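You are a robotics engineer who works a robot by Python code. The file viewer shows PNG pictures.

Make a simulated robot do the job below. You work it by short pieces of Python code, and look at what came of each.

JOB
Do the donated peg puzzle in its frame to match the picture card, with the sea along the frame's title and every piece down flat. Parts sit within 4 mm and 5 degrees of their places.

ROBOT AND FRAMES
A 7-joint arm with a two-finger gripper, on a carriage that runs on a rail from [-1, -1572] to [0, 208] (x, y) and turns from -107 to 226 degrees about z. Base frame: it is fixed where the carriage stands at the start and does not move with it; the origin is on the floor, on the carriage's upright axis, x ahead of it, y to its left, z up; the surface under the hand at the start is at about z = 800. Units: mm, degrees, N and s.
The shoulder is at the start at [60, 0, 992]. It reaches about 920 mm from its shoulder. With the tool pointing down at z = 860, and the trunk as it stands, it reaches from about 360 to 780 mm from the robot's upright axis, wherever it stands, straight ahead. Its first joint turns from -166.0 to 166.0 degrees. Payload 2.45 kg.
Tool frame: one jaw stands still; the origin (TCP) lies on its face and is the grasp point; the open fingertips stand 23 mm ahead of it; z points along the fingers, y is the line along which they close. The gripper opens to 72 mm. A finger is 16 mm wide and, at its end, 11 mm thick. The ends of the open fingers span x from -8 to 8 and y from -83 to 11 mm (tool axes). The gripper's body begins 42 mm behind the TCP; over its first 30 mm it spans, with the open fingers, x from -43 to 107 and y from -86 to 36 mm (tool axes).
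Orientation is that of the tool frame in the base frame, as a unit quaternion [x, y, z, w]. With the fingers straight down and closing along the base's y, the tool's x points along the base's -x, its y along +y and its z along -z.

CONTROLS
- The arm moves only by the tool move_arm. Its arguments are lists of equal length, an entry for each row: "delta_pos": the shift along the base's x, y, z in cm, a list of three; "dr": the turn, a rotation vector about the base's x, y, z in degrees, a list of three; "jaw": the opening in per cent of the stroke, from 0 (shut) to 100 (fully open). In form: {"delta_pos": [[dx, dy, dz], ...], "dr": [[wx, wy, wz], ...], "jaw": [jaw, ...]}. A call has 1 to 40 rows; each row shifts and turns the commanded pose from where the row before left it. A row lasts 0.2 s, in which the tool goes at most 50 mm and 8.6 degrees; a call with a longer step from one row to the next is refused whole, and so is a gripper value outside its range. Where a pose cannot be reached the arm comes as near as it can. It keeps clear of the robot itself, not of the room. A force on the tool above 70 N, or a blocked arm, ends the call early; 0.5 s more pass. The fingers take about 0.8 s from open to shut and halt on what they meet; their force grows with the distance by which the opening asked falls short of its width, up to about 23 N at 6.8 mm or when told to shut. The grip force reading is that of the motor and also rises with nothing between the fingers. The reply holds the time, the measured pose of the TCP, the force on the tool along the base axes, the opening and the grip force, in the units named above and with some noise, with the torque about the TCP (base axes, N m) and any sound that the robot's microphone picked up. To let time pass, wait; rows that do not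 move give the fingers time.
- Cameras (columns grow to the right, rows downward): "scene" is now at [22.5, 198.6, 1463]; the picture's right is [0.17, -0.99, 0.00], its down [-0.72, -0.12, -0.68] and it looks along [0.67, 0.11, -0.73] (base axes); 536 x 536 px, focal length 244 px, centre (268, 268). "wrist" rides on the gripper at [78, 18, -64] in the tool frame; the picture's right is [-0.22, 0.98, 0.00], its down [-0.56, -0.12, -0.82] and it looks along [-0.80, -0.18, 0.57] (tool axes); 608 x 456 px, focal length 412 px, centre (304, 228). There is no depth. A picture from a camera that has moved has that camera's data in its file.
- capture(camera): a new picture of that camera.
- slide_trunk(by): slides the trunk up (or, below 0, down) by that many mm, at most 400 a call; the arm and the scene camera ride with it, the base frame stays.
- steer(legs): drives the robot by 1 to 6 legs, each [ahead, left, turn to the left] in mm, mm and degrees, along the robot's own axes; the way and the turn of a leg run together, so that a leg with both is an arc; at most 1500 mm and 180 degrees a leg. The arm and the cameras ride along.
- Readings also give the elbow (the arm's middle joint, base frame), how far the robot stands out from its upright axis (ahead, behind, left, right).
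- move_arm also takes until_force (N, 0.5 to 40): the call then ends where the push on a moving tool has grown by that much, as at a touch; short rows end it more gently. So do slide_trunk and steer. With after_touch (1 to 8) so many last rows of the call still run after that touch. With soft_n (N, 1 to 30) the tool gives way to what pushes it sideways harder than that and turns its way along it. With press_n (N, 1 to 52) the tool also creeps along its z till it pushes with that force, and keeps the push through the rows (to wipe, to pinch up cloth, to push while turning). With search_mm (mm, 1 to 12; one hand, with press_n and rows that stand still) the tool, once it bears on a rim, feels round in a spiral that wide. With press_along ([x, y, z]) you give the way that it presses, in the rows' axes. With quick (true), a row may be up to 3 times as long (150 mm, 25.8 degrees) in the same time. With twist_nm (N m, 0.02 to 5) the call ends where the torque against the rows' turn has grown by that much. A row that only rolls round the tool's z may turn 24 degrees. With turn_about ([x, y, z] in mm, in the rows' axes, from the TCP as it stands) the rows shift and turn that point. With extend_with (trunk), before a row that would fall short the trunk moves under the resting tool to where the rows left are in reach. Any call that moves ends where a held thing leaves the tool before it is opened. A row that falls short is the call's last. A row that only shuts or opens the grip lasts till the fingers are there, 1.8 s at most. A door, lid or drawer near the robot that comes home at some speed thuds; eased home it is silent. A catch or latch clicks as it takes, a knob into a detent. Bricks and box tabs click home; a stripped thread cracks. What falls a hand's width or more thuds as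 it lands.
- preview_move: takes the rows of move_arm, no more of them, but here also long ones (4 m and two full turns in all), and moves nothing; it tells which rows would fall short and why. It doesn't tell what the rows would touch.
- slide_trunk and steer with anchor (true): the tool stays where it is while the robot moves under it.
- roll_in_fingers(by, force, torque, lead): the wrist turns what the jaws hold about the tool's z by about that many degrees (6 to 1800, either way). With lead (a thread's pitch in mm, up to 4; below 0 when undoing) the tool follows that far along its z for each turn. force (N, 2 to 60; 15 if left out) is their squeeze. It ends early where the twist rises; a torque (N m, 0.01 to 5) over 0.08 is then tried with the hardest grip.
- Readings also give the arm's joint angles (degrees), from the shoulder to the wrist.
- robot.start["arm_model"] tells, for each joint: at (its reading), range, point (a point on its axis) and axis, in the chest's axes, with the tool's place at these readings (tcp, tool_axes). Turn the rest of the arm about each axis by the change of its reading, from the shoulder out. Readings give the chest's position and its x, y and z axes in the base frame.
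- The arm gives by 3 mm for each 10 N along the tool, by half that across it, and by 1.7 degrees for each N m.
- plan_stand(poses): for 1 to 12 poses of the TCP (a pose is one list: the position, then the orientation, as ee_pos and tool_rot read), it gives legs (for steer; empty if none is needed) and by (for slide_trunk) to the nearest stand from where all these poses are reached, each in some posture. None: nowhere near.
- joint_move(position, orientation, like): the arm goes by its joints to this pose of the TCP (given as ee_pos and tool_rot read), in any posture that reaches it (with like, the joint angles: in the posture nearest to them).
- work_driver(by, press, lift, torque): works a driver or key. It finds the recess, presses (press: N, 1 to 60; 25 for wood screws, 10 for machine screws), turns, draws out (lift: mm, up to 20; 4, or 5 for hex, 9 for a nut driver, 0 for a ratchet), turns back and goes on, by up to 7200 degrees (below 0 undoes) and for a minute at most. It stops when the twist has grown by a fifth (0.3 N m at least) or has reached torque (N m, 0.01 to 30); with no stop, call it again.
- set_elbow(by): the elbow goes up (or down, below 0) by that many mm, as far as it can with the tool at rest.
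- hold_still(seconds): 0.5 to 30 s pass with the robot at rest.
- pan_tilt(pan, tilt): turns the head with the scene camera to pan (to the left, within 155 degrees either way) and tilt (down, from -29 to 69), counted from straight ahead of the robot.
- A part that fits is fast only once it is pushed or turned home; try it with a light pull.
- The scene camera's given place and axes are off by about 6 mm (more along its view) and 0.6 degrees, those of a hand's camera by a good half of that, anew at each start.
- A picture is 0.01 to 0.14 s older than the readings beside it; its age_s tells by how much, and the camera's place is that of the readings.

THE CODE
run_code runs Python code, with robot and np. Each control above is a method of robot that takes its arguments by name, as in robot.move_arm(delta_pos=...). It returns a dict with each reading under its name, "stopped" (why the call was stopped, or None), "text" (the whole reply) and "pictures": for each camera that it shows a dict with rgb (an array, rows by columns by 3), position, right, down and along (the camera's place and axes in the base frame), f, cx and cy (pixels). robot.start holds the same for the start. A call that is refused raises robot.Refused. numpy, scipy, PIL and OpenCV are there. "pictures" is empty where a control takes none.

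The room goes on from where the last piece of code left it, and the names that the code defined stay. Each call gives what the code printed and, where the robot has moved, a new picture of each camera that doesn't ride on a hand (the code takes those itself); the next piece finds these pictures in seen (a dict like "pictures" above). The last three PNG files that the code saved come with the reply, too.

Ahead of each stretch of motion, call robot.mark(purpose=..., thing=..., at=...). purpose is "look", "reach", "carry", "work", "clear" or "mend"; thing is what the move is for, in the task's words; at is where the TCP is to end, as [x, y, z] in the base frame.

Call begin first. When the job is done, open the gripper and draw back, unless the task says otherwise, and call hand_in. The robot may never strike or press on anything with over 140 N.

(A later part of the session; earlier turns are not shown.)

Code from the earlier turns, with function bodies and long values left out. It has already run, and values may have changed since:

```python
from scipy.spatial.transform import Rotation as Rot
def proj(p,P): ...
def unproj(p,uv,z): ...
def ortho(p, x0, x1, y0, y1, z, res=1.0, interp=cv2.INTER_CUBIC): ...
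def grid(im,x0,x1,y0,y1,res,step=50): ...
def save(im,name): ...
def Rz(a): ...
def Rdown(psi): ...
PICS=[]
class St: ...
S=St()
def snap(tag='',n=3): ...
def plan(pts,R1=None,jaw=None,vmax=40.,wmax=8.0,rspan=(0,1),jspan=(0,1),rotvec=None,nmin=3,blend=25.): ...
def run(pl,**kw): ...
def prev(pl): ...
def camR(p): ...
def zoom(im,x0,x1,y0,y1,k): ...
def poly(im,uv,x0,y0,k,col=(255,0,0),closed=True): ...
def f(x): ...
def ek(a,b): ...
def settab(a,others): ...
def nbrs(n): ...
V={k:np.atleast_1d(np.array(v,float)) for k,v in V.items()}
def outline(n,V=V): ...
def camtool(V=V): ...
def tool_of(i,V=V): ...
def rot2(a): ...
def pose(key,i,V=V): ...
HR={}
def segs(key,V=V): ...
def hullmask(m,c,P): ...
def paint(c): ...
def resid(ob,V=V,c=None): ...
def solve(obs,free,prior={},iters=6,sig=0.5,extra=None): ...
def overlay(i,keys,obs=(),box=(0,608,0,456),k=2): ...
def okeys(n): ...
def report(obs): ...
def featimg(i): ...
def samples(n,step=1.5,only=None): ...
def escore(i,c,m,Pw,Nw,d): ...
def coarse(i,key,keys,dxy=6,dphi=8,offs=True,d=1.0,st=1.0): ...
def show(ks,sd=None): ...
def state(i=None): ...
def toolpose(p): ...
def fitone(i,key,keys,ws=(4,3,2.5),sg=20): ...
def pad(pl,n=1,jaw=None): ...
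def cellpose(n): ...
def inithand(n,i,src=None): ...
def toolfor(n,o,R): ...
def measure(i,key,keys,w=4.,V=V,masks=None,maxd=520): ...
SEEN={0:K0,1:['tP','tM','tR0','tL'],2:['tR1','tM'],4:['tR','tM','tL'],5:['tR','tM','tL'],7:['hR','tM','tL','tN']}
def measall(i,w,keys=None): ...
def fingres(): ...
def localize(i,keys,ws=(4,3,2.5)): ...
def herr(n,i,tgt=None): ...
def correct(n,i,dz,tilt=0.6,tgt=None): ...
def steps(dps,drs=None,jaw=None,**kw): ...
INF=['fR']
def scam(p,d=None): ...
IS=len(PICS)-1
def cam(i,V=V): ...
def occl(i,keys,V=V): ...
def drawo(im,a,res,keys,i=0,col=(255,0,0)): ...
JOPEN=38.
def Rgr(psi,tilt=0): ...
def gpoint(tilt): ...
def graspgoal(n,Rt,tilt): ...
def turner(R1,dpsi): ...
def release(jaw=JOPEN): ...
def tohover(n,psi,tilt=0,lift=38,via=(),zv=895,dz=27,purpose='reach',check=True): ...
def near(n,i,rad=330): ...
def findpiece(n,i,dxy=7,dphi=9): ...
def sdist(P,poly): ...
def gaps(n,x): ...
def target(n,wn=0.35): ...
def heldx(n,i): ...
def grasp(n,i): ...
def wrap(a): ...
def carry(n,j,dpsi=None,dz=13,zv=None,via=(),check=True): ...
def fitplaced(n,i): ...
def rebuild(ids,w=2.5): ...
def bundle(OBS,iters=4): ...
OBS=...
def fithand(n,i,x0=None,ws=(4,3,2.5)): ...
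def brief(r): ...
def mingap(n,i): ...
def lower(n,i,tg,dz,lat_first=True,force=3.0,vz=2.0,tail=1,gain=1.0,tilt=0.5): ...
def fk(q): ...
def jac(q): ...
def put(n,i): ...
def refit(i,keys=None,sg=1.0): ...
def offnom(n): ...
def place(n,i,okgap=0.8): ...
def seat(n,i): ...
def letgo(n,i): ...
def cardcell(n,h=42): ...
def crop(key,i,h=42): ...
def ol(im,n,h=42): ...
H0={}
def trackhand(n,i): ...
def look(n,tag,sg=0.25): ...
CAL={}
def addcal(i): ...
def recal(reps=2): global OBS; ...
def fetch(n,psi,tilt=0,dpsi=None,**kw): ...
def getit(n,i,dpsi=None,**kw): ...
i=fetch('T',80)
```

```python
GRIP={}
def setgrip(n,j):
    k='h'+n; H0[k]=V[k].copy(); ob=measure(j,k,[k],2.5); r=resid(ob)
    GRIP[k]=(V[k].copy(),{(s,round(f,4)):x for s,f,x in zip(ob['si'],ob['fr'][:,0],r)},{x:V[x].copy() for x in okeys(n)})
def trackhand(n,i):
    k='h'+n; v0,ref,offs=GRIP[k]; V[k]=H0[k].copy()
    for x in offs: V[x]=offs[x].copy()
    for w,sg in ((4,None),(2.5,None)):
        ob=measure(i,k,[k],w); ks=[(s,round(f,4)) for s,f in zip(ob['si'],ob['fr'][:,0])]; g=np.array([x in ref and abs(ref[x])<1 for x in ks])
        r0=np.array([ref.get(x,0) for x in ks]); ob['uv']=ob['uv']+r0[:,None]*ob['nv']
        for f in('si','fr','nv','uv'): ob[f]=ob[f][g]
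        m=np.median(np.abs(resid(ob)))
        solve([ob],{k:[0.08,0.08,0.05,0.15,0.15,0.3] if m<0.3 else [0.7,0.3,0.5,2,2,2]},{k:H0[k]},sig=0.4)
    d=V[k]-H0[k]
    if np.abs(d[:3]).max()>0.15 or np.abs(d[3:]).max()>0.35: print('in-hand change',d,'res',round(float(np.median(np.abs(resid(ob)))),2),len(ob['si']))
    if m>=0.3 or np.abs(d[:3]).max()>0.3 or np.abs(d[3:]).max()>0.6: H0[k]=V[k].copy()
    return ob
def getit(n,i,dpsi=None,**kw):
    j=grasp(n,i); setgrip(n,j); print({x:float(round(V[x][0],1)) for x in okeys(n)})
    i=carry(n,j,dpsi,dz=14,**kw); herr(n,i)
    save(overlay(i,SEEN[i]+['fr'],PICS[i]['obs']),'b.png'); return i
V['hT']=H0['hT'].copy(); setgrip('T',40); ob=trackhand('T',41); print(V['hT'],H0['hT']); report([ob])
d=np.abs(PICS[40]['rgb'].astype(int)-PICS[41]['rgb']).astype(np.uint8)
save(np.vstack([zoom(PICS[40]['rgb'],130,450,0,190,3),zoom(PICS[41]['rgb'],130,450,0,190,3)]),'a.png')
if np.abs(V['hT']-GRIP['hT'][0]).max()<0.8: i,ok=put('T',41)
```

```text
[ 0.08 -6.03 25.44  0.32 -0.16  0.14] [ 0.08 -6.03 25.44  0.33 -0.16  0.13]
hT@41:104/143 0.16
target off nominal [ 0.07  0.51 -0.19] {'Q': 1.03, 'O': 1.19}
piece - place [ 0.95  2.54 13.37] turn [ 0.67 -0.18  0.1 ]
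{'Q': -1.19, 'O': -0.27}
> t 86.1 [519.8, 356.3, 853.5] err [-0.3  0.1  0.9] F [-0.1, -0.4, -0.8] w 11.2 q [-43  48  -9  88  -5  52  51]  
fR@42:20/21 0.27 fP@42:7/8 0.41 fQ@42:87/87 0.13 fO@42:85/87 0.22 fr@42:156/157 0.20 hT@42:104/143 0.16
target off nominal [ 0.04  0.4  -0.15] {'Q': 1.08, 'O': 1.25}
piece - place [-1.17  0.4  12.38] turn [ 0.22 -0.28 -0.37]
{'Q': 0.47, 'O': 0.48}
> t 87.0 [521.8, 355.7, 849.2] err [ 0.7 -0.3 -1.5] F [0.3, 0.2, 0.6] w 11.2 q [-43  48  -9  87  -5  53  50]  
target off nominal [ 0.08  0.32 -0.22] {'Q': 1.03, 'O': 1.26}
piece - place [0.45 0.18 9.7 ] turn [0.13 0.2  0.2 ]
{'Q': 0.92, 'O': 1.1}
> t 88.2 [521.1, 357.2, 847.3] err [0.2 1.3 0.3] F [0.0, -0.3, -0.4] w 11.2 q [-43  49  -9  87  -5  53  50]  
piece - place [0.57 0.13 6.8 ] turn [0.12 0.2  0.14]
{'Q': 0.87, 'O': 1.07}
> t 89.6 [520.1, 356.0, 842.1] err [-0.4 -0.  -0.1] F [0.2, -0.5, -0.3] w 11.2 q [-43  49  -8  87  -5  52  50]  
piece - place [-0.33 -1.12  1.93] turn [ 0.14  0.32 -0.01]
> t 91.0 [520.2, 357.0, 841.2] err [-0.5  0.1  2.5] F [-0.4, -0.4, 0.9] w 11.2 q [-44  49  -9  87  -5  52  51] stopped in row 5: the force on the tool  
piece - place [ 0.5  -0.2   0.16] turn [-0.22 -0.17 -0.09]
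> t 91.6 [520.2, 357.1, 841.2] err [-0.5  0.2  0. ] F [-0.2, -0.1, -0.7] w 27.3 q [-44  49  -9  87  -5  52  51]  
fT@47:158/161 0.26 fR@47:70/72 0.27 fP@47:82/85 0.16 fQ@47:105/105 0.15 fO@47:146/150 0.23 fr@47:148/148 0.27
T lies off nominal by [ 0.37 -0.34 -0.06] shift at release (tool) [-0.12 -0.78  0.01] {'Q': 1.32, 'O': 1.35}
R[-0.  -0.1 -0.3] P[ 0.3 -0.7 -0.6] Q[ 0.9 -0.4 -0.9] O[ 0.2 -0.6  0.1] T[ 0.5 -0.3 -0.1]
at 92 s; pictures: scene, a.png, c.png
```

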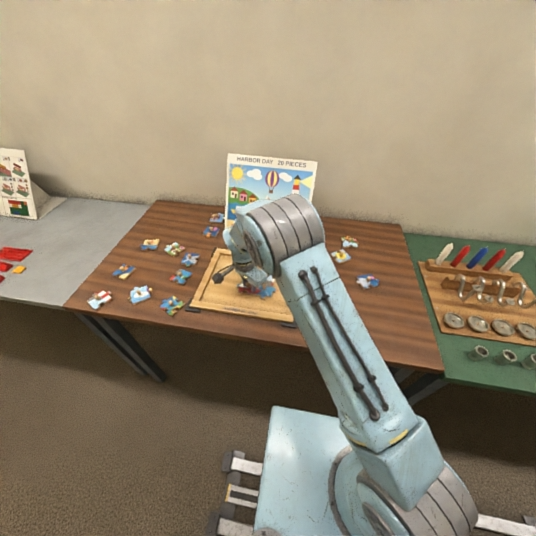

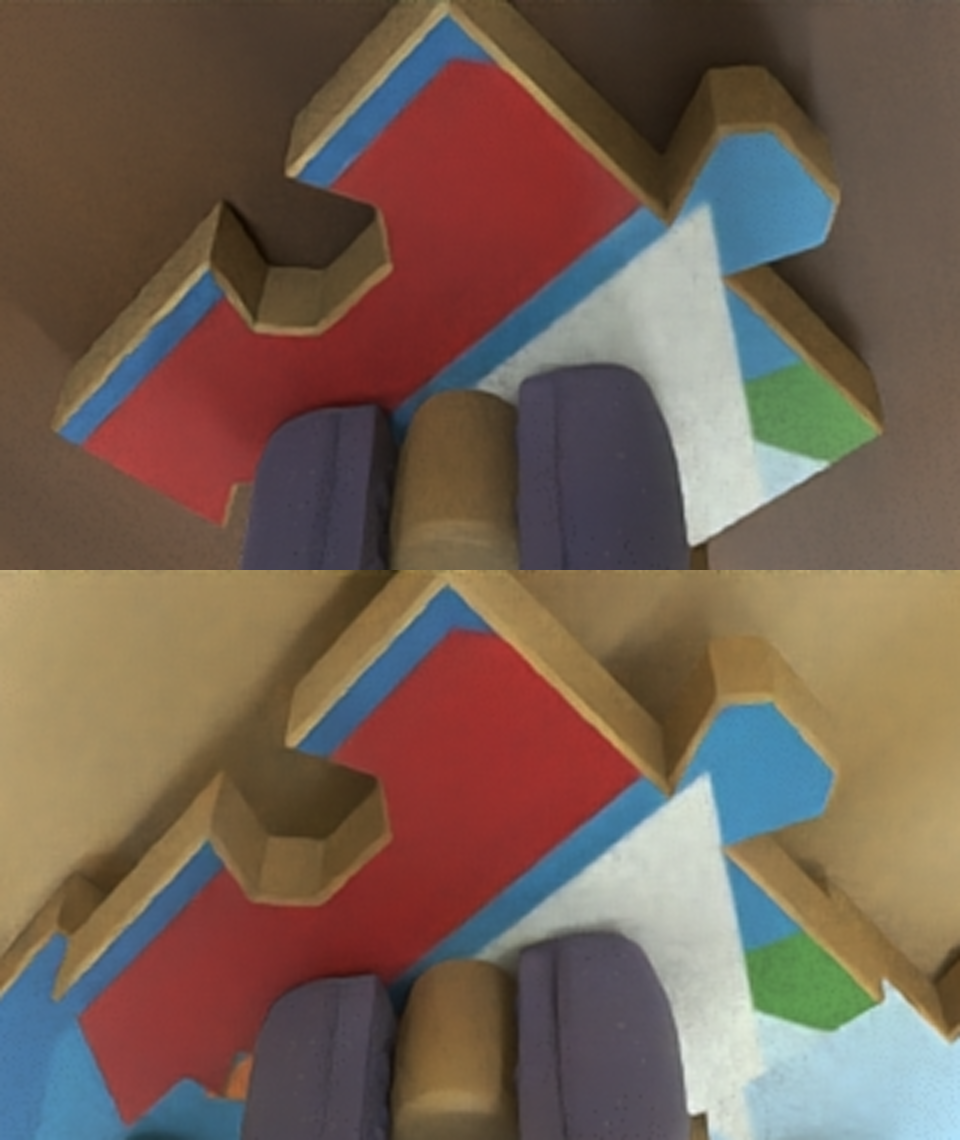

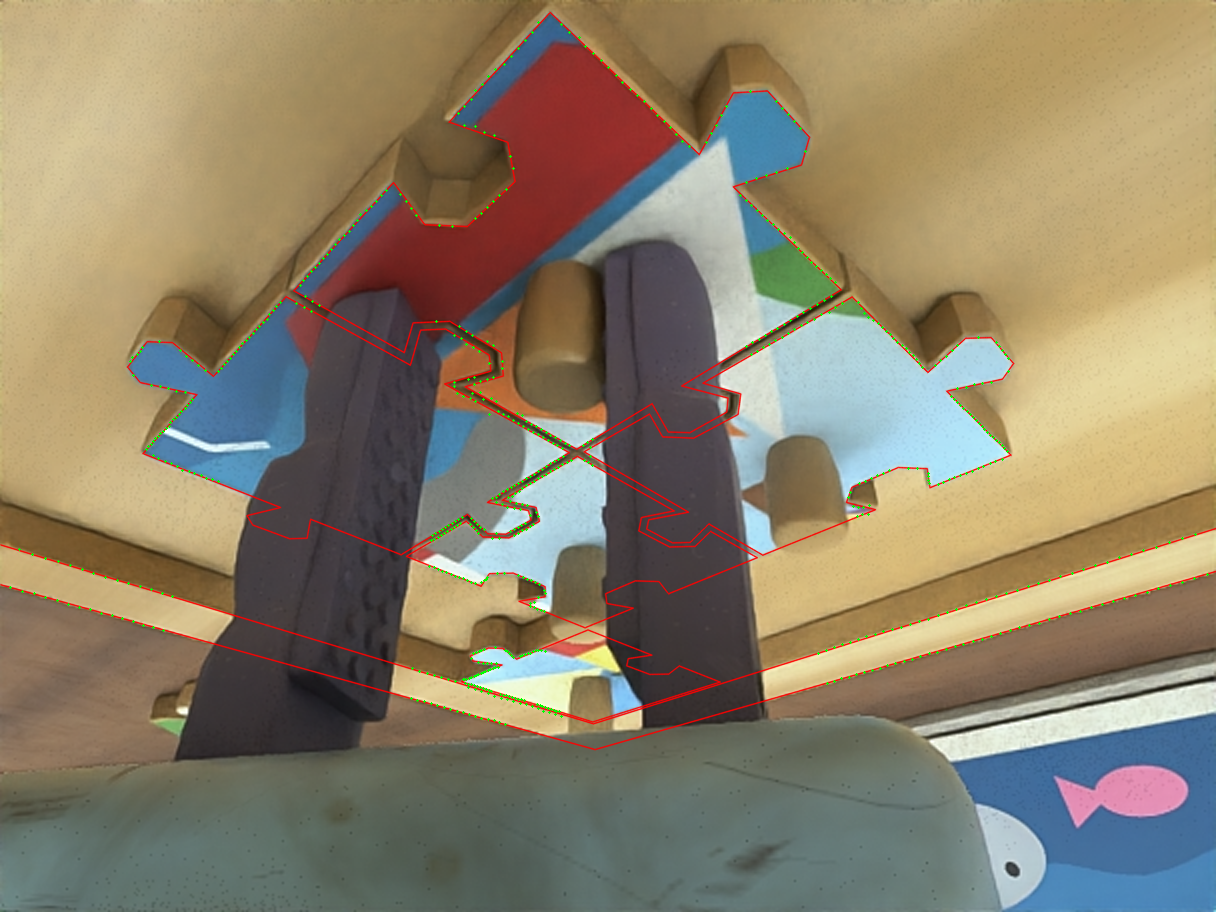

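```python
i=fetch('N',-40)
```

```text
> t 95.1 [622.7, -40.6, 861.9] err [-0.4 -0.  -0.8] F [0.1, 1.1, -0.3] w 27.3 q [-2 45 -9 92 -4 51 15]  
tN@48:132/132 0.25
tN [617.59 -46.   201.3 ] moved [-0.48  0.53 -0.36] {'oNO': np.float64(-0.3), 'oBN': np.float64(5.8), 'oEN': np.float64(-1.7)}
> t 96.4 [622.7, -40.2, 836.2] err [-0.3 -0.1  0.2] F [0.0, 0.5, -0.5] w 27.3 q [-1 48 -9 92 -2 48 16]  
grip error (tool) [-1.    0.33  0.5 ]
tN@49:123/126 0.28
> t 97.2 [622.9, -40.3, 836.1] err [-0.1 -0.2  0.1] F [-0.3, 0.0, 0.0] w 11.6 q [-1 48 -9 92 -2 48 16]  
hN [-0.77 -6.11 26.27 -0.3   0.14 -0.11] 125/125 0.15
{'oNO': -0.4, 'oBN': 5.8, 'oEN': -2.4}
target off nominal [ 0.26 -0.2  -0.06] {'wall': 1.35, 'O': 1.18}
> t 104.4 [456.3, 292.0, 854.9] err [-0.2 -0.6 -0.4] F [-0.1, 0.2, -0.5] w 11.6 q [-17  42  27 108 -41  44 -68]  
piece - place [-0.58 -1.74 14.27] turn [-0.15  0.67  0.2 ]
at 104 s; pictures: scene, a.png, b.png
```

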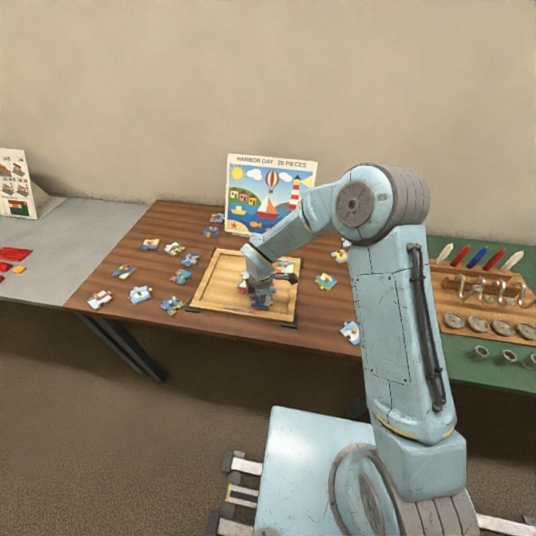

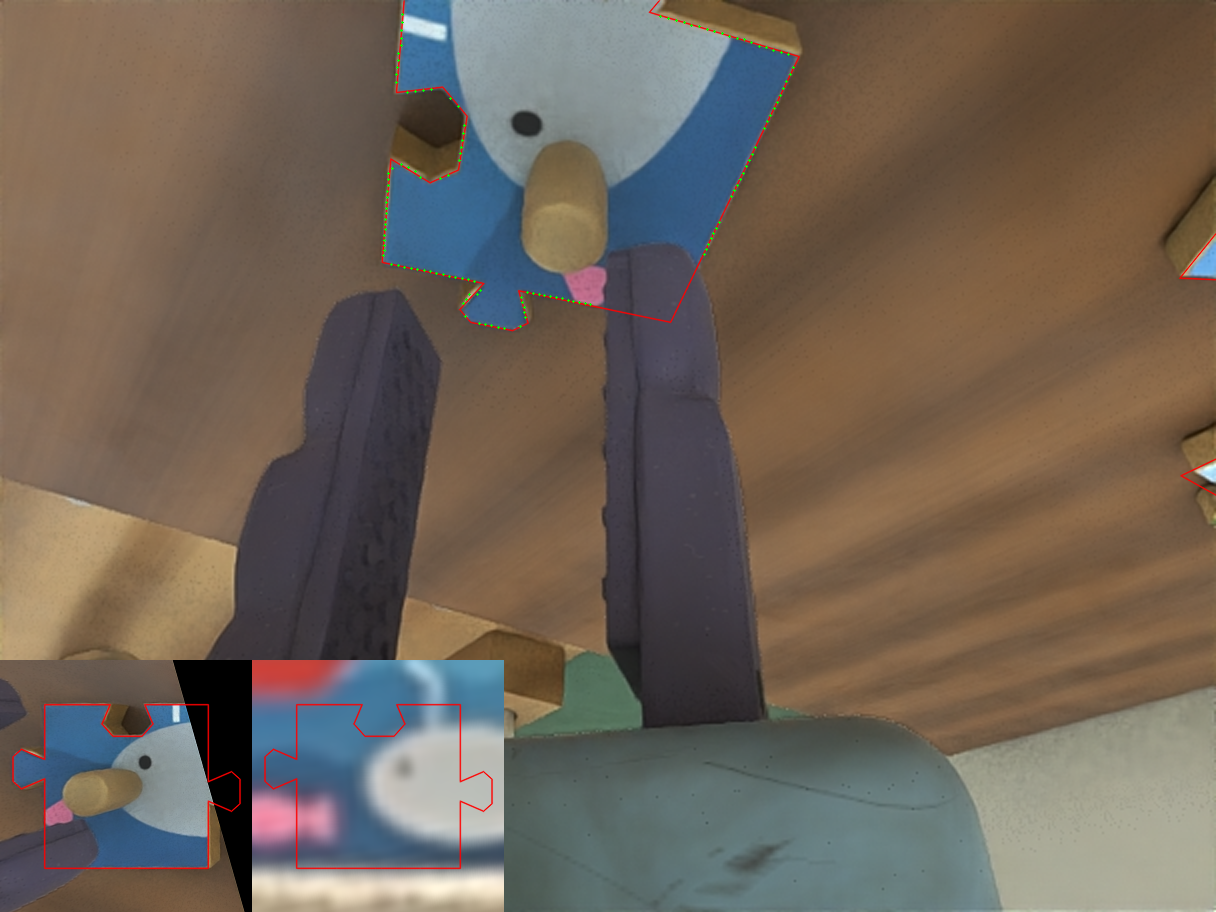

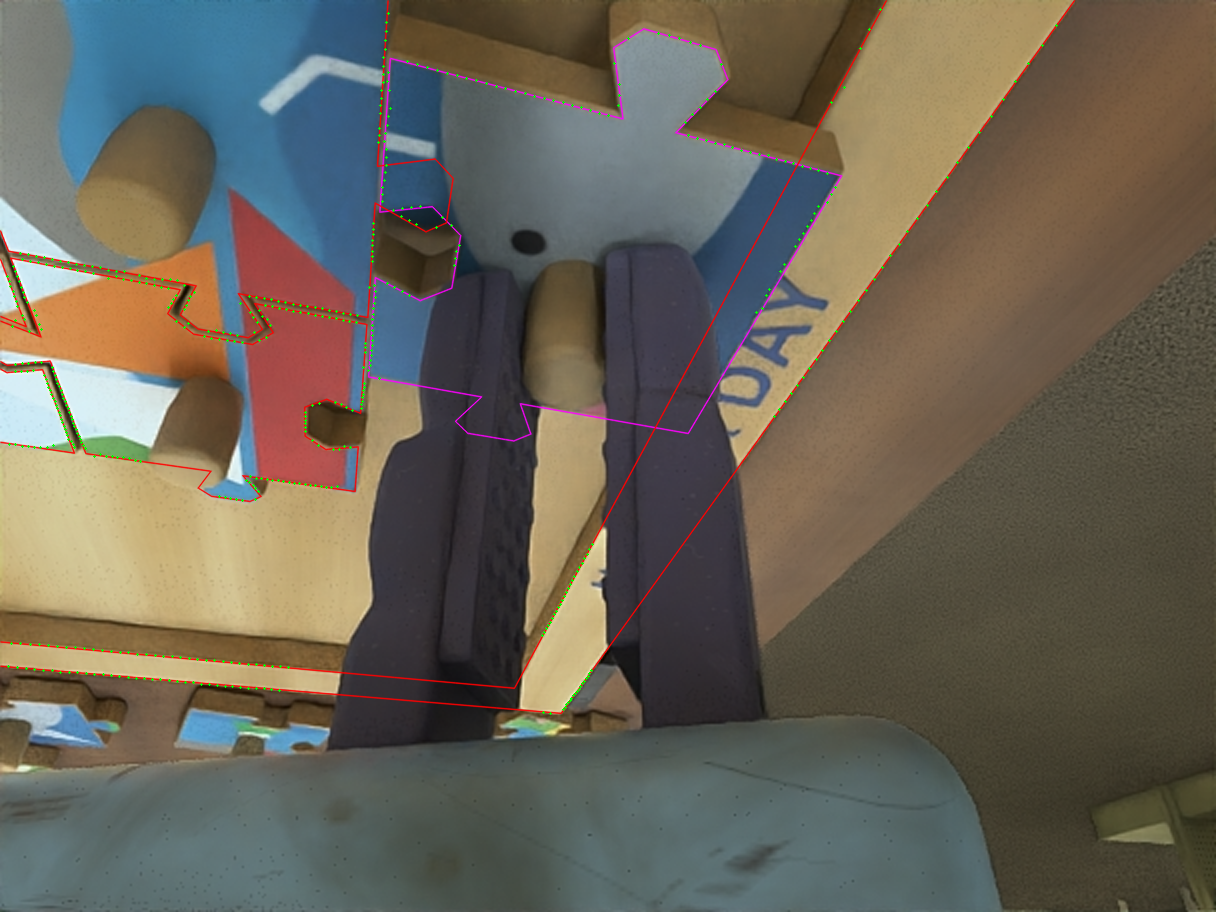

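```python
i,ok=put('N',i)
V['tKx']=V['tK'].copy()
save(np.hstack([ol(crop('tK',x),'K') for x in (0,1,27,IS)]),'a.png')
for psi,tilt in ((180,15),(170,15),(150,18)):
    Rt=Rgr(psi,tilt); g=graspgoal('K',Rt,tilt); print(psi,tilt,g,robot.plan_stand(poses=[list(g)+list(Rt.as_quat()),list(g+[0,0,60])+list(Rt.as_quat())])['text'])
```

```text
target off nominal [ 0.23 -0.13 -0.02] {'wall': 1.34, 'O': 1.21}
piece - place [-0.82 -1.6  14.27] turn [-0.15  0.67  0.22]
{'wall': 0.45, 'O': 0.34}
> t 105.5 [458.3, 293.4, 853.8] err [ 1.3 -0.3  1.3] F [0.1, 0.9, -0.4] w 11.6 q [-17  42  27 108 -41  43 -66]  
fQ@52:48/54 0.18 fO@52:63/66 0.17 fT@52:144/152 0.17 fr@52:151/151 0.14 hN@52:117/126 0.40
target off nominal [ 0.23 -0.12 -0.01] {'wall': 1.35, 'O': 1.23}
piece - place [ 1.15 -0.37 11.56] turn [-0.02  0.04 -0.37]
{'wall': 2.33, 'O': -0.01}
> t 106.4 [455.9, 293.6, 852.1] err [-0.2 -0.3  0.6] F [0.1, 0.1, -0.3] w 11.6 q [-18  42  27 108 -41  43 -66]  
target off nominal [ 0.18 -0.12  0.02] {'wall': 1.3, 'O': 1.2}
piece - place [-0.49  0.58 10.27] turn [-0.03  0.12  0.16]
{'wall': 0.73, 'O': 0.66}
> t 107.3 [456.0, 293.0, 851.2] err [-0.4 -0.5 -0.2] F [-0.5, 0.3, -0.6] w 11.6 q [-17  42  27 108 -41  43 -66]  
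fQ@54:39/42 0.26 fO@54:80/83 0.22 fT@54:158/161 0.19 fr@54:150/150 0.14 hN@54:118/126 0.40
target off nominal [ 0.16 -0.1   0.02] {'wall': 1.27, 'O': 1.2}
piece - place [-0.4  -0.36 10.16] turn [0.   0.1  0.13]
{'wall': 0.81, 'O': 1.58}
> t 108.5 [456.2, 293.6, 848.0] err [-0.4 -0.1  0.8] F [-0.3, 0.3, -0.3] w 11.6 q [-18  42  27 108 -41  43 -66]  
fQ@55:37/40 0.20 fO@55:75/78 0.33 fT@55:150/155 0.20 fr@55:142/144 0.16 hN@55:117/126 0.41
piece - place [0.3  0.08 6.66] turn [0.04 0.09 0.17]
{'wall': 1.49, 'O': 1.24}
> t 109.9 [454.9, 292.9, 842.1] err [-1.  -0.5 -0.5] F [0.4, 0.6, -1.1] w 11.6 q [-18  43  26 108 -42  42 -65]  
piece - place [0.4  0.05 1.31] turn [-0.1   0.09 -0.44]
> t 111.1 [455.8, 294.0, 841.2] err [0.2 0.7 1.6] F [-0.3, -0.1, -0.4] w 11.6 q [-18  42  26 109 -42  41 -65] stopped in row 3: the force on the tool  
piece - place [0.14 0.52 0.54] turn [-0.05 -0.41  0.08]
> t 111.9 [455.8, 293.9, 841.2] err [0.2 0.6 0. ] F [-0.3, -0.5, 0.3] w 27.6 q [-18  42  26 109 -42  41 -65]  
fN@58:126/127 0.19 fQ@58:27/29 0.25 fO@58:84/86 0.26 fT@58:66/68 0.19 fr@58:140/143 0.14
N lies off nominal by [0.05 0.6  0.35] shift at release (tool) [-0.26 -0.55  0.  ] {'wall': 1.0, 'O': 1.25}
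R[-0.  -0.1 -0.3] P[ 0.3 -0.7 -0.6] Q[ 0.2  0.2 -0.8] O[-0.   0.5  0.3] T[-0.1  0.4 -0.2] N[-0.1  0.7  0.4]
180 15 [807.66  -3.8  836.73] legs: None
by: None
170 15 [806.37  -2.93 836.73] legs: None
by: None
150 18 [803.55  -0.13 836.75] legs: None
by: None
at 112 s; pictures: scene, c.png, a.png
```

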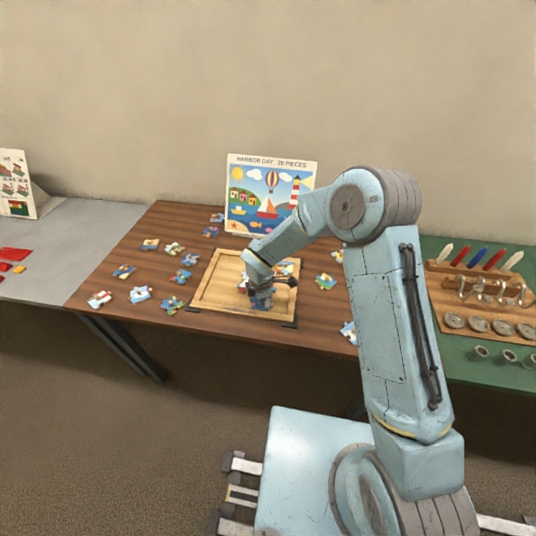

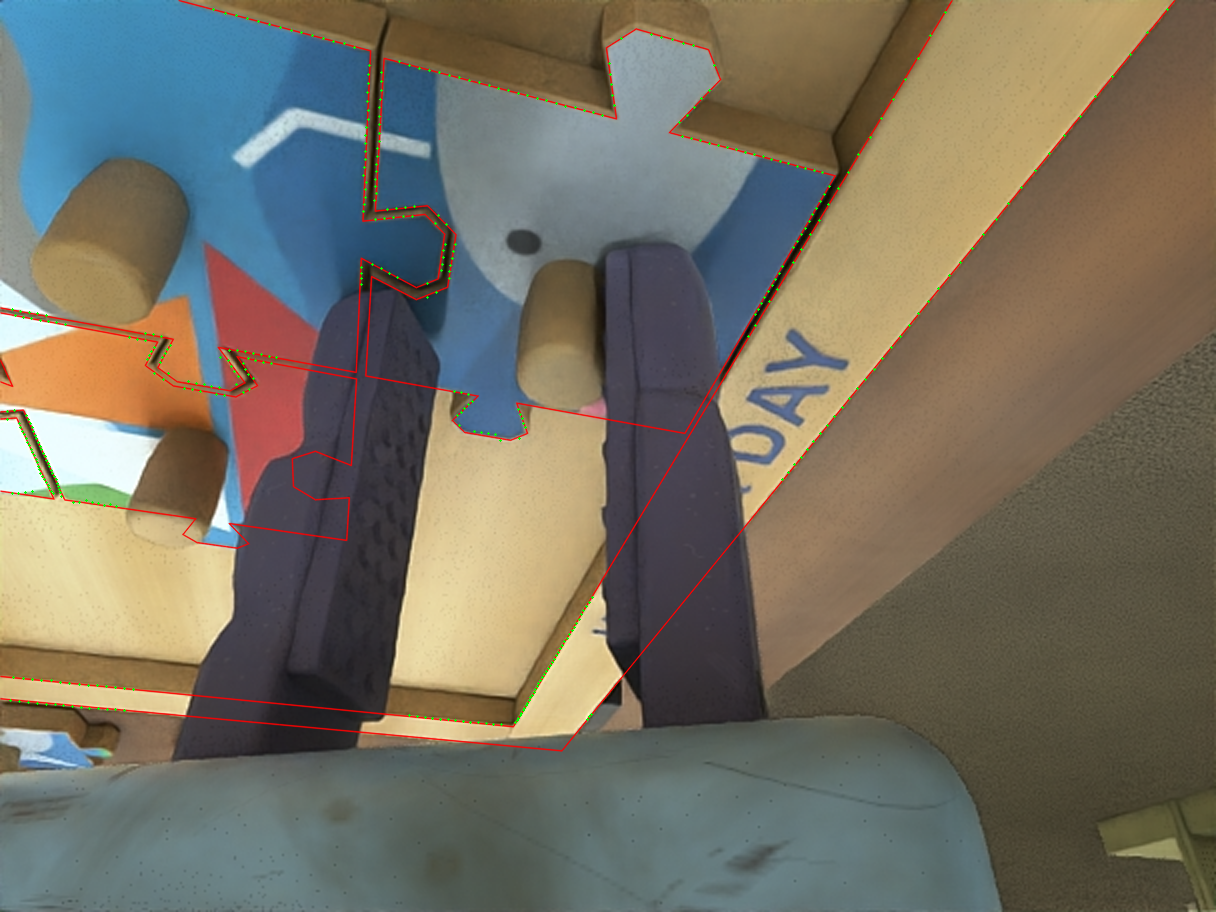

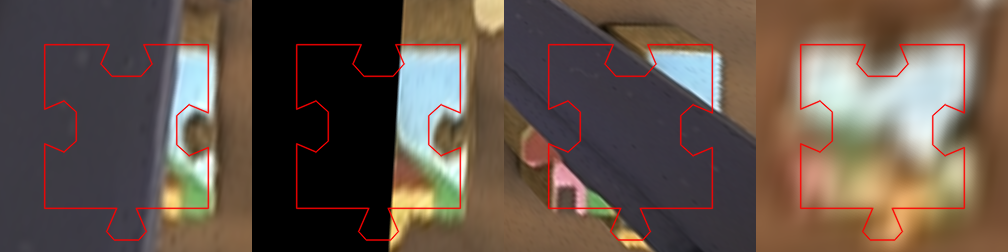

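```python
settab('K','D'); V['tK'][:]=(813.5,5.5,185)
def response():
    C=[];A=[]
    for i in range(6,len(PICS)-1):
        a,b=PICS[i],PICS[i+1]
        if a.get('scene') or b.get('scene'): continue
        if a['tag'].split('_')[-1] in('above','rim','in','low','above2') and b['tag'].split('_')[-1] in('rim','in','low','down','above2') and 'd%d'%i in V and 'd%d'%(i+1) in V:
            C.append(b['cmd'][0]-a['cmd'][0]); A.append(tool_of(i+1)[0]-tool_of(i)[0]); print(b['tag'],C[-1],A[-1])
    C=np.array(C);A=np.array(A); print('gain',(C[:,:2]*A[:,:2]).sum()/(C[:,:2]**2).sum(),'rms',np.std(A[:,:2]-1.5*C[:,:2]))
response()
def pv(pts_R):
    """preview straight legs through (pos,R) from the present command"""
    p,R=S.pos,S.R; dp=[];dr=[]
    for q,Q in pts_R:
        dp.append(((np.array(q)-p)/10).tolist()); dr.append((Q*R.inv()).as_rotvec(degrees=True).tolist()); p,R=np.array(q),Q
    return robot.preview_move(delta_pos=dp,dr=dr,jaw=[JOPEN]*len(dp))['text']
for psi,tilt in ((180,15),(180,22),(180,30),(160,25)):
    Rt=Rgr(psi,tilt); g=graspgoal('K',Rt,tilt); wc=g-Rt.apply([0,0,181.6])
    print(psi,tilt,'wrist dist',np.linalg.norm(wc-[60.4,-.4,993]),pv([(S.pos+[0,0,50],S.R),(g+[-60,0,55],Rt),(g+[0,0,27],Rt),(g,Rt)]))
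```

```text
R_above2 [ 0.5   0.99 -3.21] [ 0.35  0.74 -2.36]
R_down [  0.25   0.65 -13.9 ] [  1.02   0.93 -12.  ]
P_in [ -1.34  -0.12 -10.16] [ -3.1    1.47 -10.93]
P_down [ 2.36 -1.2  -1.63] [ 2.97 -1.24 -1.56]
Q_rim [ 0.06  0.15 -1.76] [ 0.66  0.22 -2.76]
Q_in [-0.29 -0.01 -8.3 ] [-0.52  2.   -8.07]
Q_down [-0.4  -1.56 -3.24] [-0.32 -3.06 -2.34]
O_rim [-0.41 -0.48 -3.72] [-0.82 -0.51 -2.98]
O_rim [ 0.07 -0.52 -2.01] [-0.45 -0.96 -1.65]
O_in [ 0.28  0.16 -4.86] [ 0.43  0.54 -5.55]
O_low [-0.26 -0.12 -3.29] [-0.56 -0.14 -3.2 ]
O_down [ 0.15 -0.03 -0.27] [ 0.13  0.21 -1.53]
T_rim [-0.63 -1.68 -1.9 ] [-2.16 -2.07 -1.03]
T_rim [ 0.96 -0.27 -1.89] [ 1.85 -0.24 -2.71]
T_in [-0.24 -0.08 -3.7 ] [ 0.12 -0.05 -2.9 ]
T_low [-0.35  0.12 -4.8 ] [-0.77 -1.   -4.86]
T_down [ 0.2   0.92 -0.99] [ 0.59  1.1  -1.77]
N_rim [ 0.45  1.11 -2.8 ] [ 1.66  1.23 -2.73]
N_rim [-0.91  0.27 -1.06] [-1.62  0.92 -1.3 ]
N_rim [ 0.36 -0.46 -0.08] [ 0.09 -0.94 -0.09]
N_in [ 0.19  0.19 -4.16] [ 0.72  0.42 -3.49]
N_low [-0.67 -0.26 -4.67] [-0.73 -0.22 -5.41]
N_down [-0.32 -0.09 -1.36] [-0.45  0.38 -0.81]
gain 1.4866999864957393 rms 0.6114722752376327
180 15 wrist dist 702.0217569866436 would fall short: row 3, 4 (row 3: joint 7 at its end (1 is at the shoulder); short by 27.0 mm and 0.0 degrees; another posture of the arm reaches the last pose; with extend_with the robot looks for a place from which the rows are in reach)
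180 22 wrist dist 678.6922018388336 every row is in reach
180 30 wrist dist 653.3721054974542 every row is in reach
160 25 wrist dist 671.9555112763874 every row is in reach
at 112 s; pictures: scene
```

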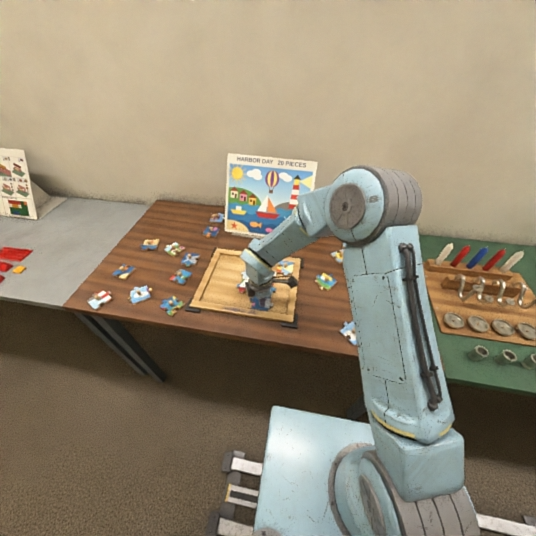

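```python
S.hist=[]
def lower(n,i,tg,dz,lat_first=True,force=3.0,vz=2.0,tail=1,gain=None,tilt=0.4):
    o,R=pose('h'+n,i)
    if not S.hist or S.hist[-1][0]!=i: S.hist.append((i,o-S.pos))
    B=np.array([b for _,b in S.hist]); w=0.6**np.arange(len(B))[::-1]; b=(B*w[:,None]).sum(0)/w.sum()
    d=tg[0]+[0,0,dz]-b-S.pos
    if len(B)==1: d[:2]*=0.8
    if dz<9: d[2]=tg[0][2]+dz-o[2]
    else: d[2]=min(d[2],0.3) if o[2]-tg[0][2]>9.6 else d[2]
    rv=(tg[1]*Rot.from_matrix(R).inv()).as_rotvec(degrees=True)*[tilt,tilt,0.6]
    d=d+np.cross(np.radians(rv),tool_of(i)[0]-o)
    k=max(2,int(np.ceil(abs(d[2])/vz))+1); wz=np.ones(k); wz[0]=0.5; wz[-1]=0.6; wz/=wz.sum()
    wl=np.zeros(k); wl[0]=1
    if not lat_first: wl=np.ones(k)/k
    D=np.c_[wl[:,None]*d[:2],wz*d[2]]; W=wl[:,None]*rv
    r=steps(np.r_[D,np.zeros((tail,3))],np.r_[W,np.zeros((tail,3))],**({'until_force':force} if force else {}))
    if r['stopped']: S.pos[2]=r['ee_pos'][2]
    return r
def place(n,i,okgap=0.75):
    S.hist=[]; tg=target(n); e,er=herr(n,i,tg); g,m=mingap(n,i); print(g)
    for k,dz in enumerate((11.5,10.6,10.3,10.2)):
        if k>0 and (m>=okgap or not g): break
        lower(n,i,tg,dz,force=0,tail=2); i=look(n,'rim'); tg=target(n) if g else tg; e,er=herr(n,i,tg); g,m=mingap(n,i); print(g)
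    r=lower(n,i,tg,5.5,vz=1.5,lat_first=False); i=look(n,'in',0.7); e,er=herr(n,i,tg); print(mingap(n,i)[0])
    if e[2]>7.6: print('NOT IN'); return i,False
    return seat(n,i)
def seat(n,i):
    tg=cellpose(n); b=S.R.apply([0.15,0.6,0]); b[2]=0; tb=(tg[0]+b,tg[1])
    r=lower(n,i,tb,2.0,force=4,vz=1.5,lat_first=False); i=look(n,'low',0.7); e,er=herr(n,i,tb)
    if e[2]>4: print('STUCK'); return i,False
    r=lower(n,i,tb,-1.6,force=2.5,vz=1.0); i=look(n,'down',0.7); e,er=herr(n,i,tb)
    if e[2]<1.0 and np.abs(e[:2]).max()>1.0:
        steps([np.r_[-0.6*e[:2],0],[0,0,0]],until_force=6); i=look(n,'down',0.7); e,er=herr(n,i,tb)
    ok=e[2]<1.0 and np.abs(er[:2]).max()<1.5 and np.abs(e[:2]).max()<1.6 and abs(er[2])<1.5
    return i,ok
i=fetch('K',160,22,dpsi=-185)
```

```text
> t 115.7 [804.9, 1.1, 863.0] err [ 0.2  0.7 -0.7] F [-0.3, 1.2, 0.5] w 27.6 q [   8   64   26   55  -58   57 -150]  
tK@59:160/177 0.16
tK [814.62   6.34 184.13] moved [ 1.12  0.84 -0.87] {'oHK': np.float64(-0.1), 'oDK': np.float64(-5.3), 'oIK': np.float64(-0.8), 'oKQ': np.float64(-1.2)}
> t 116.7 [805.9, -1.4, 837.7] err [ 0.2 -2.   1. ] F [0.4, 0.1, -0.6] w 27.6 q [   8   66   25   56  -58   54 -148]  
grip error (tool) [-1.1  -1.79  0.63]
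tK@60:138/164 0.61
> t 117.5 [805.9, -1.4, 837.6] err [ 0.2 -2.   0.9] F [0.1, 0.3, 0.8] w 11.9 q [   8   66   25   56  -58   54 -148]  
hK [-5.1  -6.18 28.25 -0.07  0.08  0.37] 115/143 0.13
{'oHK': -0.1, 'oDK': -5.3, 'oIK': -0.8, 'oKQ': -1.2}
target off nominal [ 0.2   0.35 -0.03] {'Q': 1.21}
> t 125.6 [583.2, 409.1, 858.0] err [ 1.7 -2.4  0.8] F [-1.1, 0.0, -0.6] w 11.9 q [-31  66   6  48 -14  93  27]  
piece - place [ 1.73 -0.99 14.62] turn [-0.32  0.28 -0.21]
at 126 s; pictures: scene, a.png, b.png
```

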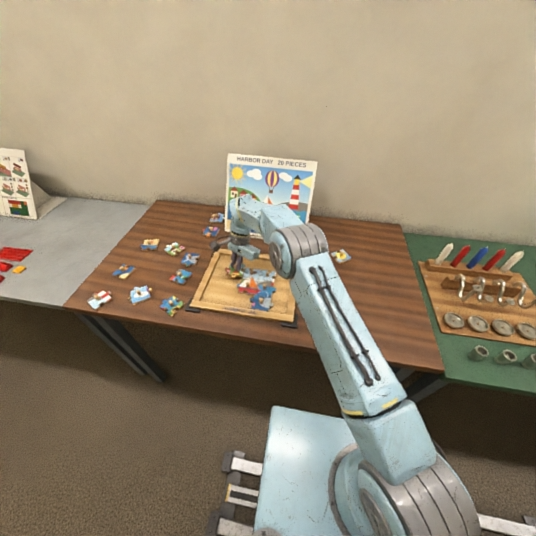

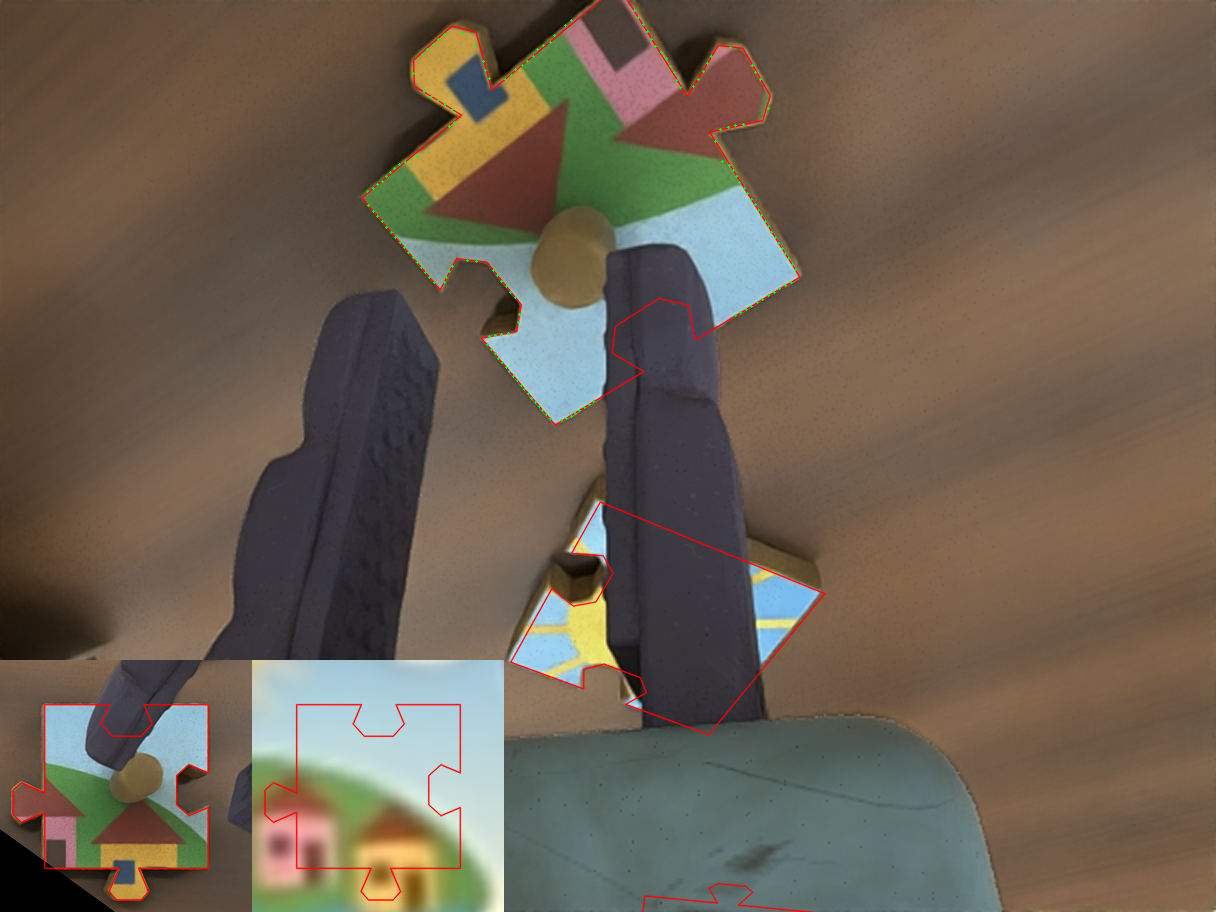

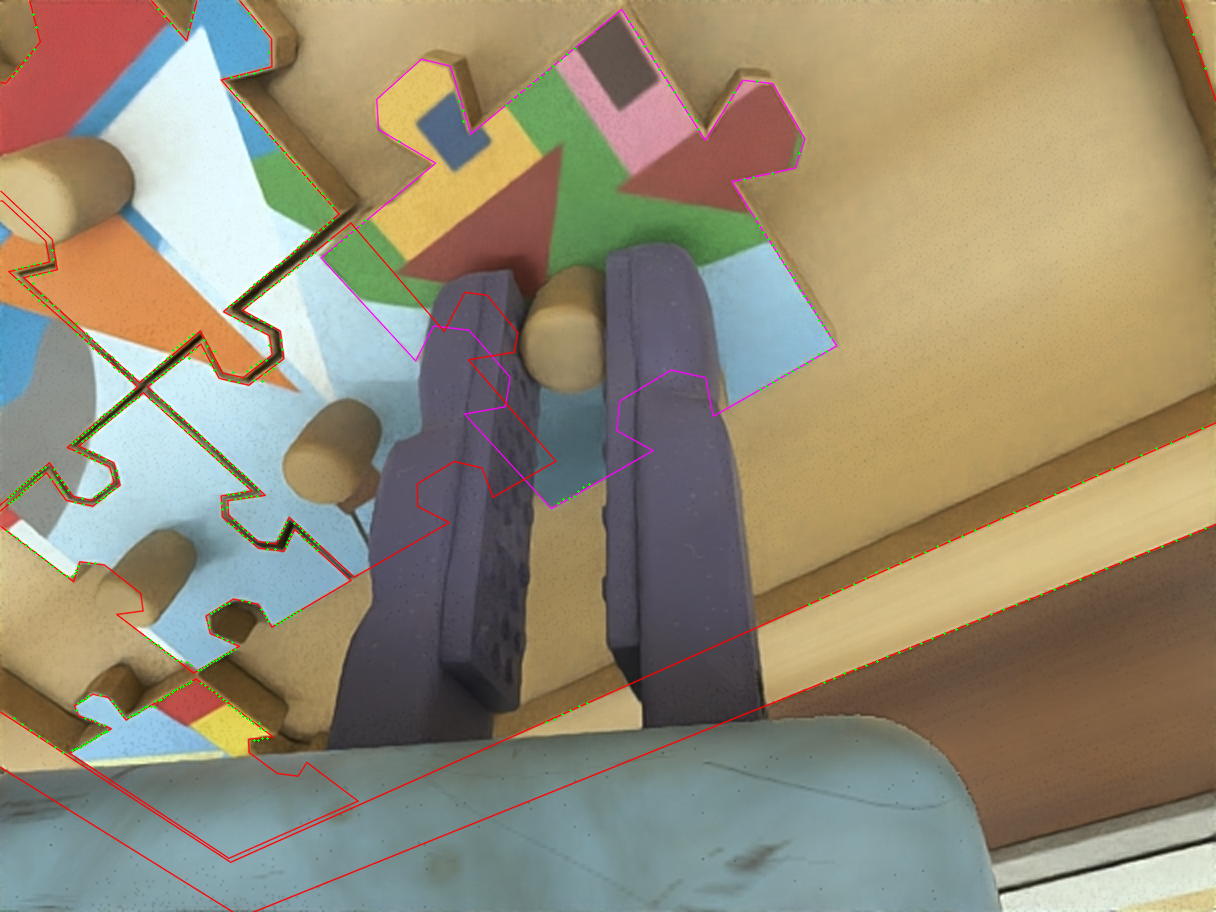

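```python
i,ok=put('K',i)
```

```text
target off nominal [0.33 0.22 0.06] {'Q': 1.09}
piece - place [ 1.4  -1.21 14.62] turn [-0.32  0.28 -0.27]
{'Q': 0.18}
> t 126.7 [580.0, 410.6, 853.7] err [-0.4 -1.8 -0.4] F [-1.1, 0.5, -0.2] w 11.9 q [-31  66   6  49 -14  92  27]  
target off nominal [0.38 0.19 0.08] {'Q': 1.05}
piece - place [-0.11 -0.18 11.09] turn [-0.26  0.34 -0.29]
{'Q': 0.95}
> t 128.1 [581.0, 412.3, 848.3] err [ 0.7 -0.3 -0.2] F [0.2, 0.0, -1.0] w 11.9 q [-31  66   6  49 -14  91  27]  
piece - place [-0.02  0.55  4.91] turn [-0.18 -0.18  0.23]
{'Q': 1.02}
> t 129.1 [581.6, 411.2, 845.9] err [ 1.5 -1.5  0.3] F [0.4, -0.2, -0.2] w 11.9 q [-31  66   6  49 -14  91  27]  
piece - place [0.23 0.19 2.36] turn [-0.12 -0.17  0.31]
> t 130.9 [579.8, 410.9, 844.7] err [-0.2 -1.7  3.1] F [-0.2, -0.2, 0.6] w 11.9 q [-31  66   6  50 -13  90  28] stopped in row 6: the force on the tool  
piece - place [-1.03 -0.36  0.28] turn [ 0.38 -0.05 -0.13]
> t 131.5 [580.3, 409.6, 842.9] err [-0.3 -3.2 -1.8] F [0.0, 0.7, 0.6] w 11.9 q [-31  66   6  50 -13  90  28]  
piece - place [-0.13 -0.47  0.23] turn [ 0.38  0.06 -0.24]
> t 132.3 [580.3, 409.6, 842.8] err [-0.3 -3.2 -1.9] F [-0.9, 0.1, -0.5] w 27.6 q [-31  66   6  50 -13  90  28]  
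fK@68:135/166 0.14 fP@68:67/67 0.11 fQ@68:122/124 0.20 fO@68:47/47 0.18 fT@68:108/112 0.22 fr@68:50/50 0.21
K lies off nominal by [-0.2  -0.52 -0.18] shift at release (tool) [-0.09 -0.67 -0.04] {'Q': 1.23}
R[-0.4 -0.4 -0.3] P[-0.1 -0.7 -0.3] Q[-0.3 -0.5  0.1] O[ 0.2 -0.5 -0.1] T[-0.2 -0.7 -0.1] N[-0.1  0.7  0.4] K[-0.3 -0.6 -0.2]
at 132 s; pictures: scene, c.png
```

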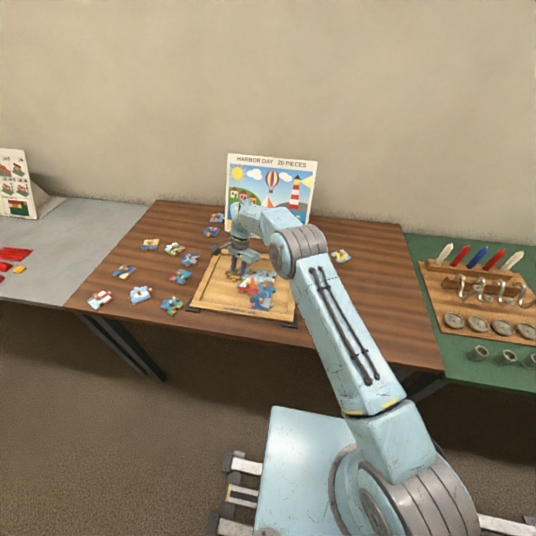

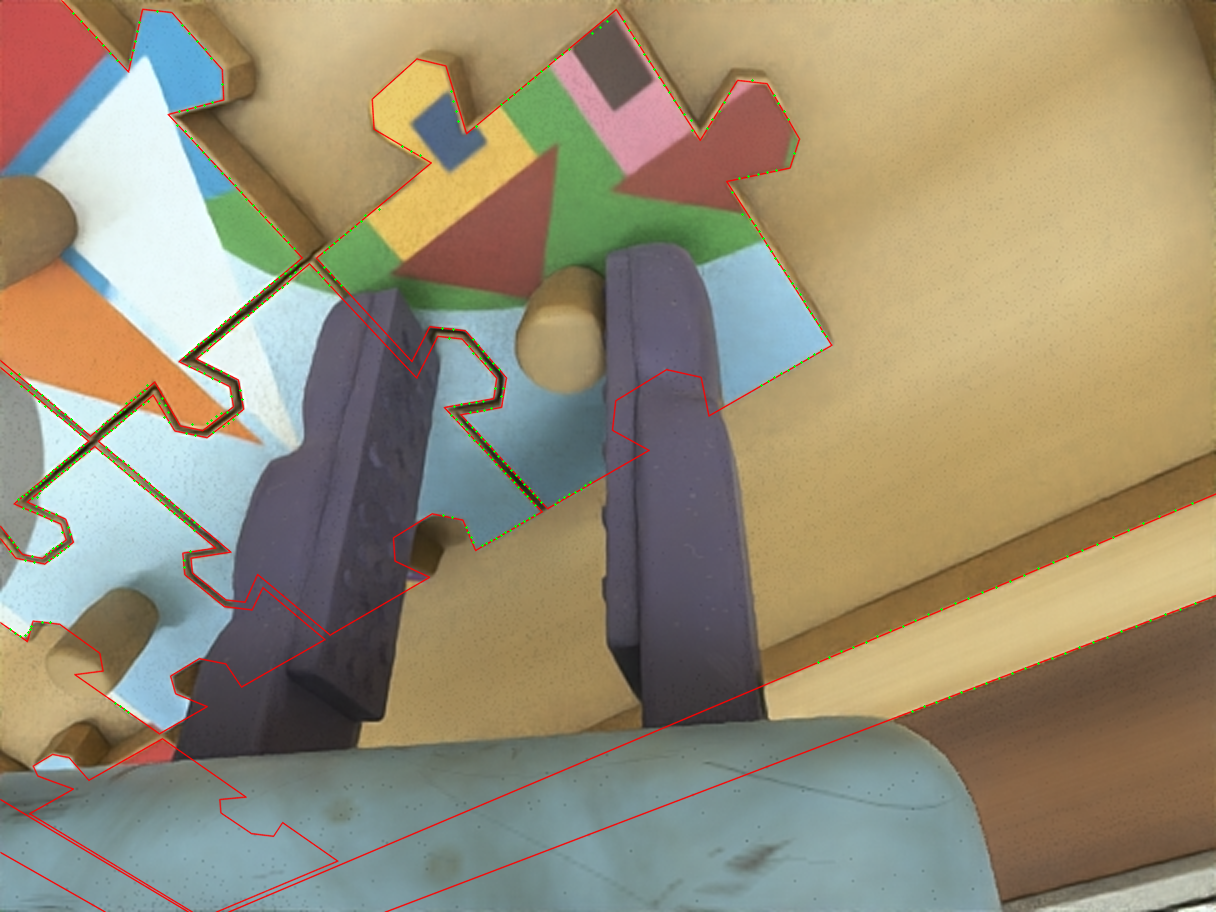

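```python
def resync(k=5):
    pass
S.pos+=[0.3,-1.6,-0.8]
i=fetch('H',-40)
```

```text
> t 135.9 [415.6, 18.6, 862.2] err [-0.4 -0.4 -0.5] F [-0.3, 0.0, -0.3] w 27.6 q [ -7  26  -6 135   3  22  29]  
tH@69:137/153 0.14
tH [ 410.67   12.03 -133.84] moved [-0.33 -0.97  1.16] {'oHL': np.float64(-2.1), 'oHK': np.float64(-0.1), 'oAH': np.float64(0.8)}
> t 137.0 [414.8, 17.9, 833.7] err [-1.3 -0.4 -1.6] F [-0.2, 0.2, -0.1] w 27.6 q [ -6  31  -4 136   5  16  29]  
grip error (tool) [ 0.25  0.72 -2.02]
tH@70:124/141 0.53
> t 137.8 [414.6, 18.0, 833.9] err [-1.5 -0.3 -1.4] F [0.4, -0.3, -0.4] w 11.1 q [ -6  31  -4 136   5  16  29]  
hH [-0.34 -6.05 24.97 -0.06  0.02  0.27] 120/134 0.09
{'oHL': -2.0, 'oHK': -0.1, 'oAH': 0.8}
target off nominal [-0.26 -0.23  0.08] {'wall': 1.34, 'K': 1.22}
> t 143.9 [623.3, 405.4, 854.3] err [-0.1 -1.6  0.3] F [-0.2, 0.1, -0.6] w 11.1 q [-28  66  21  49 -43  81 -72]  
piece - place [-0.63 -2.08 13.32] turn [0.21 0.15 0.01]
at 144 s; pictures: scene, a.png, b.png
```

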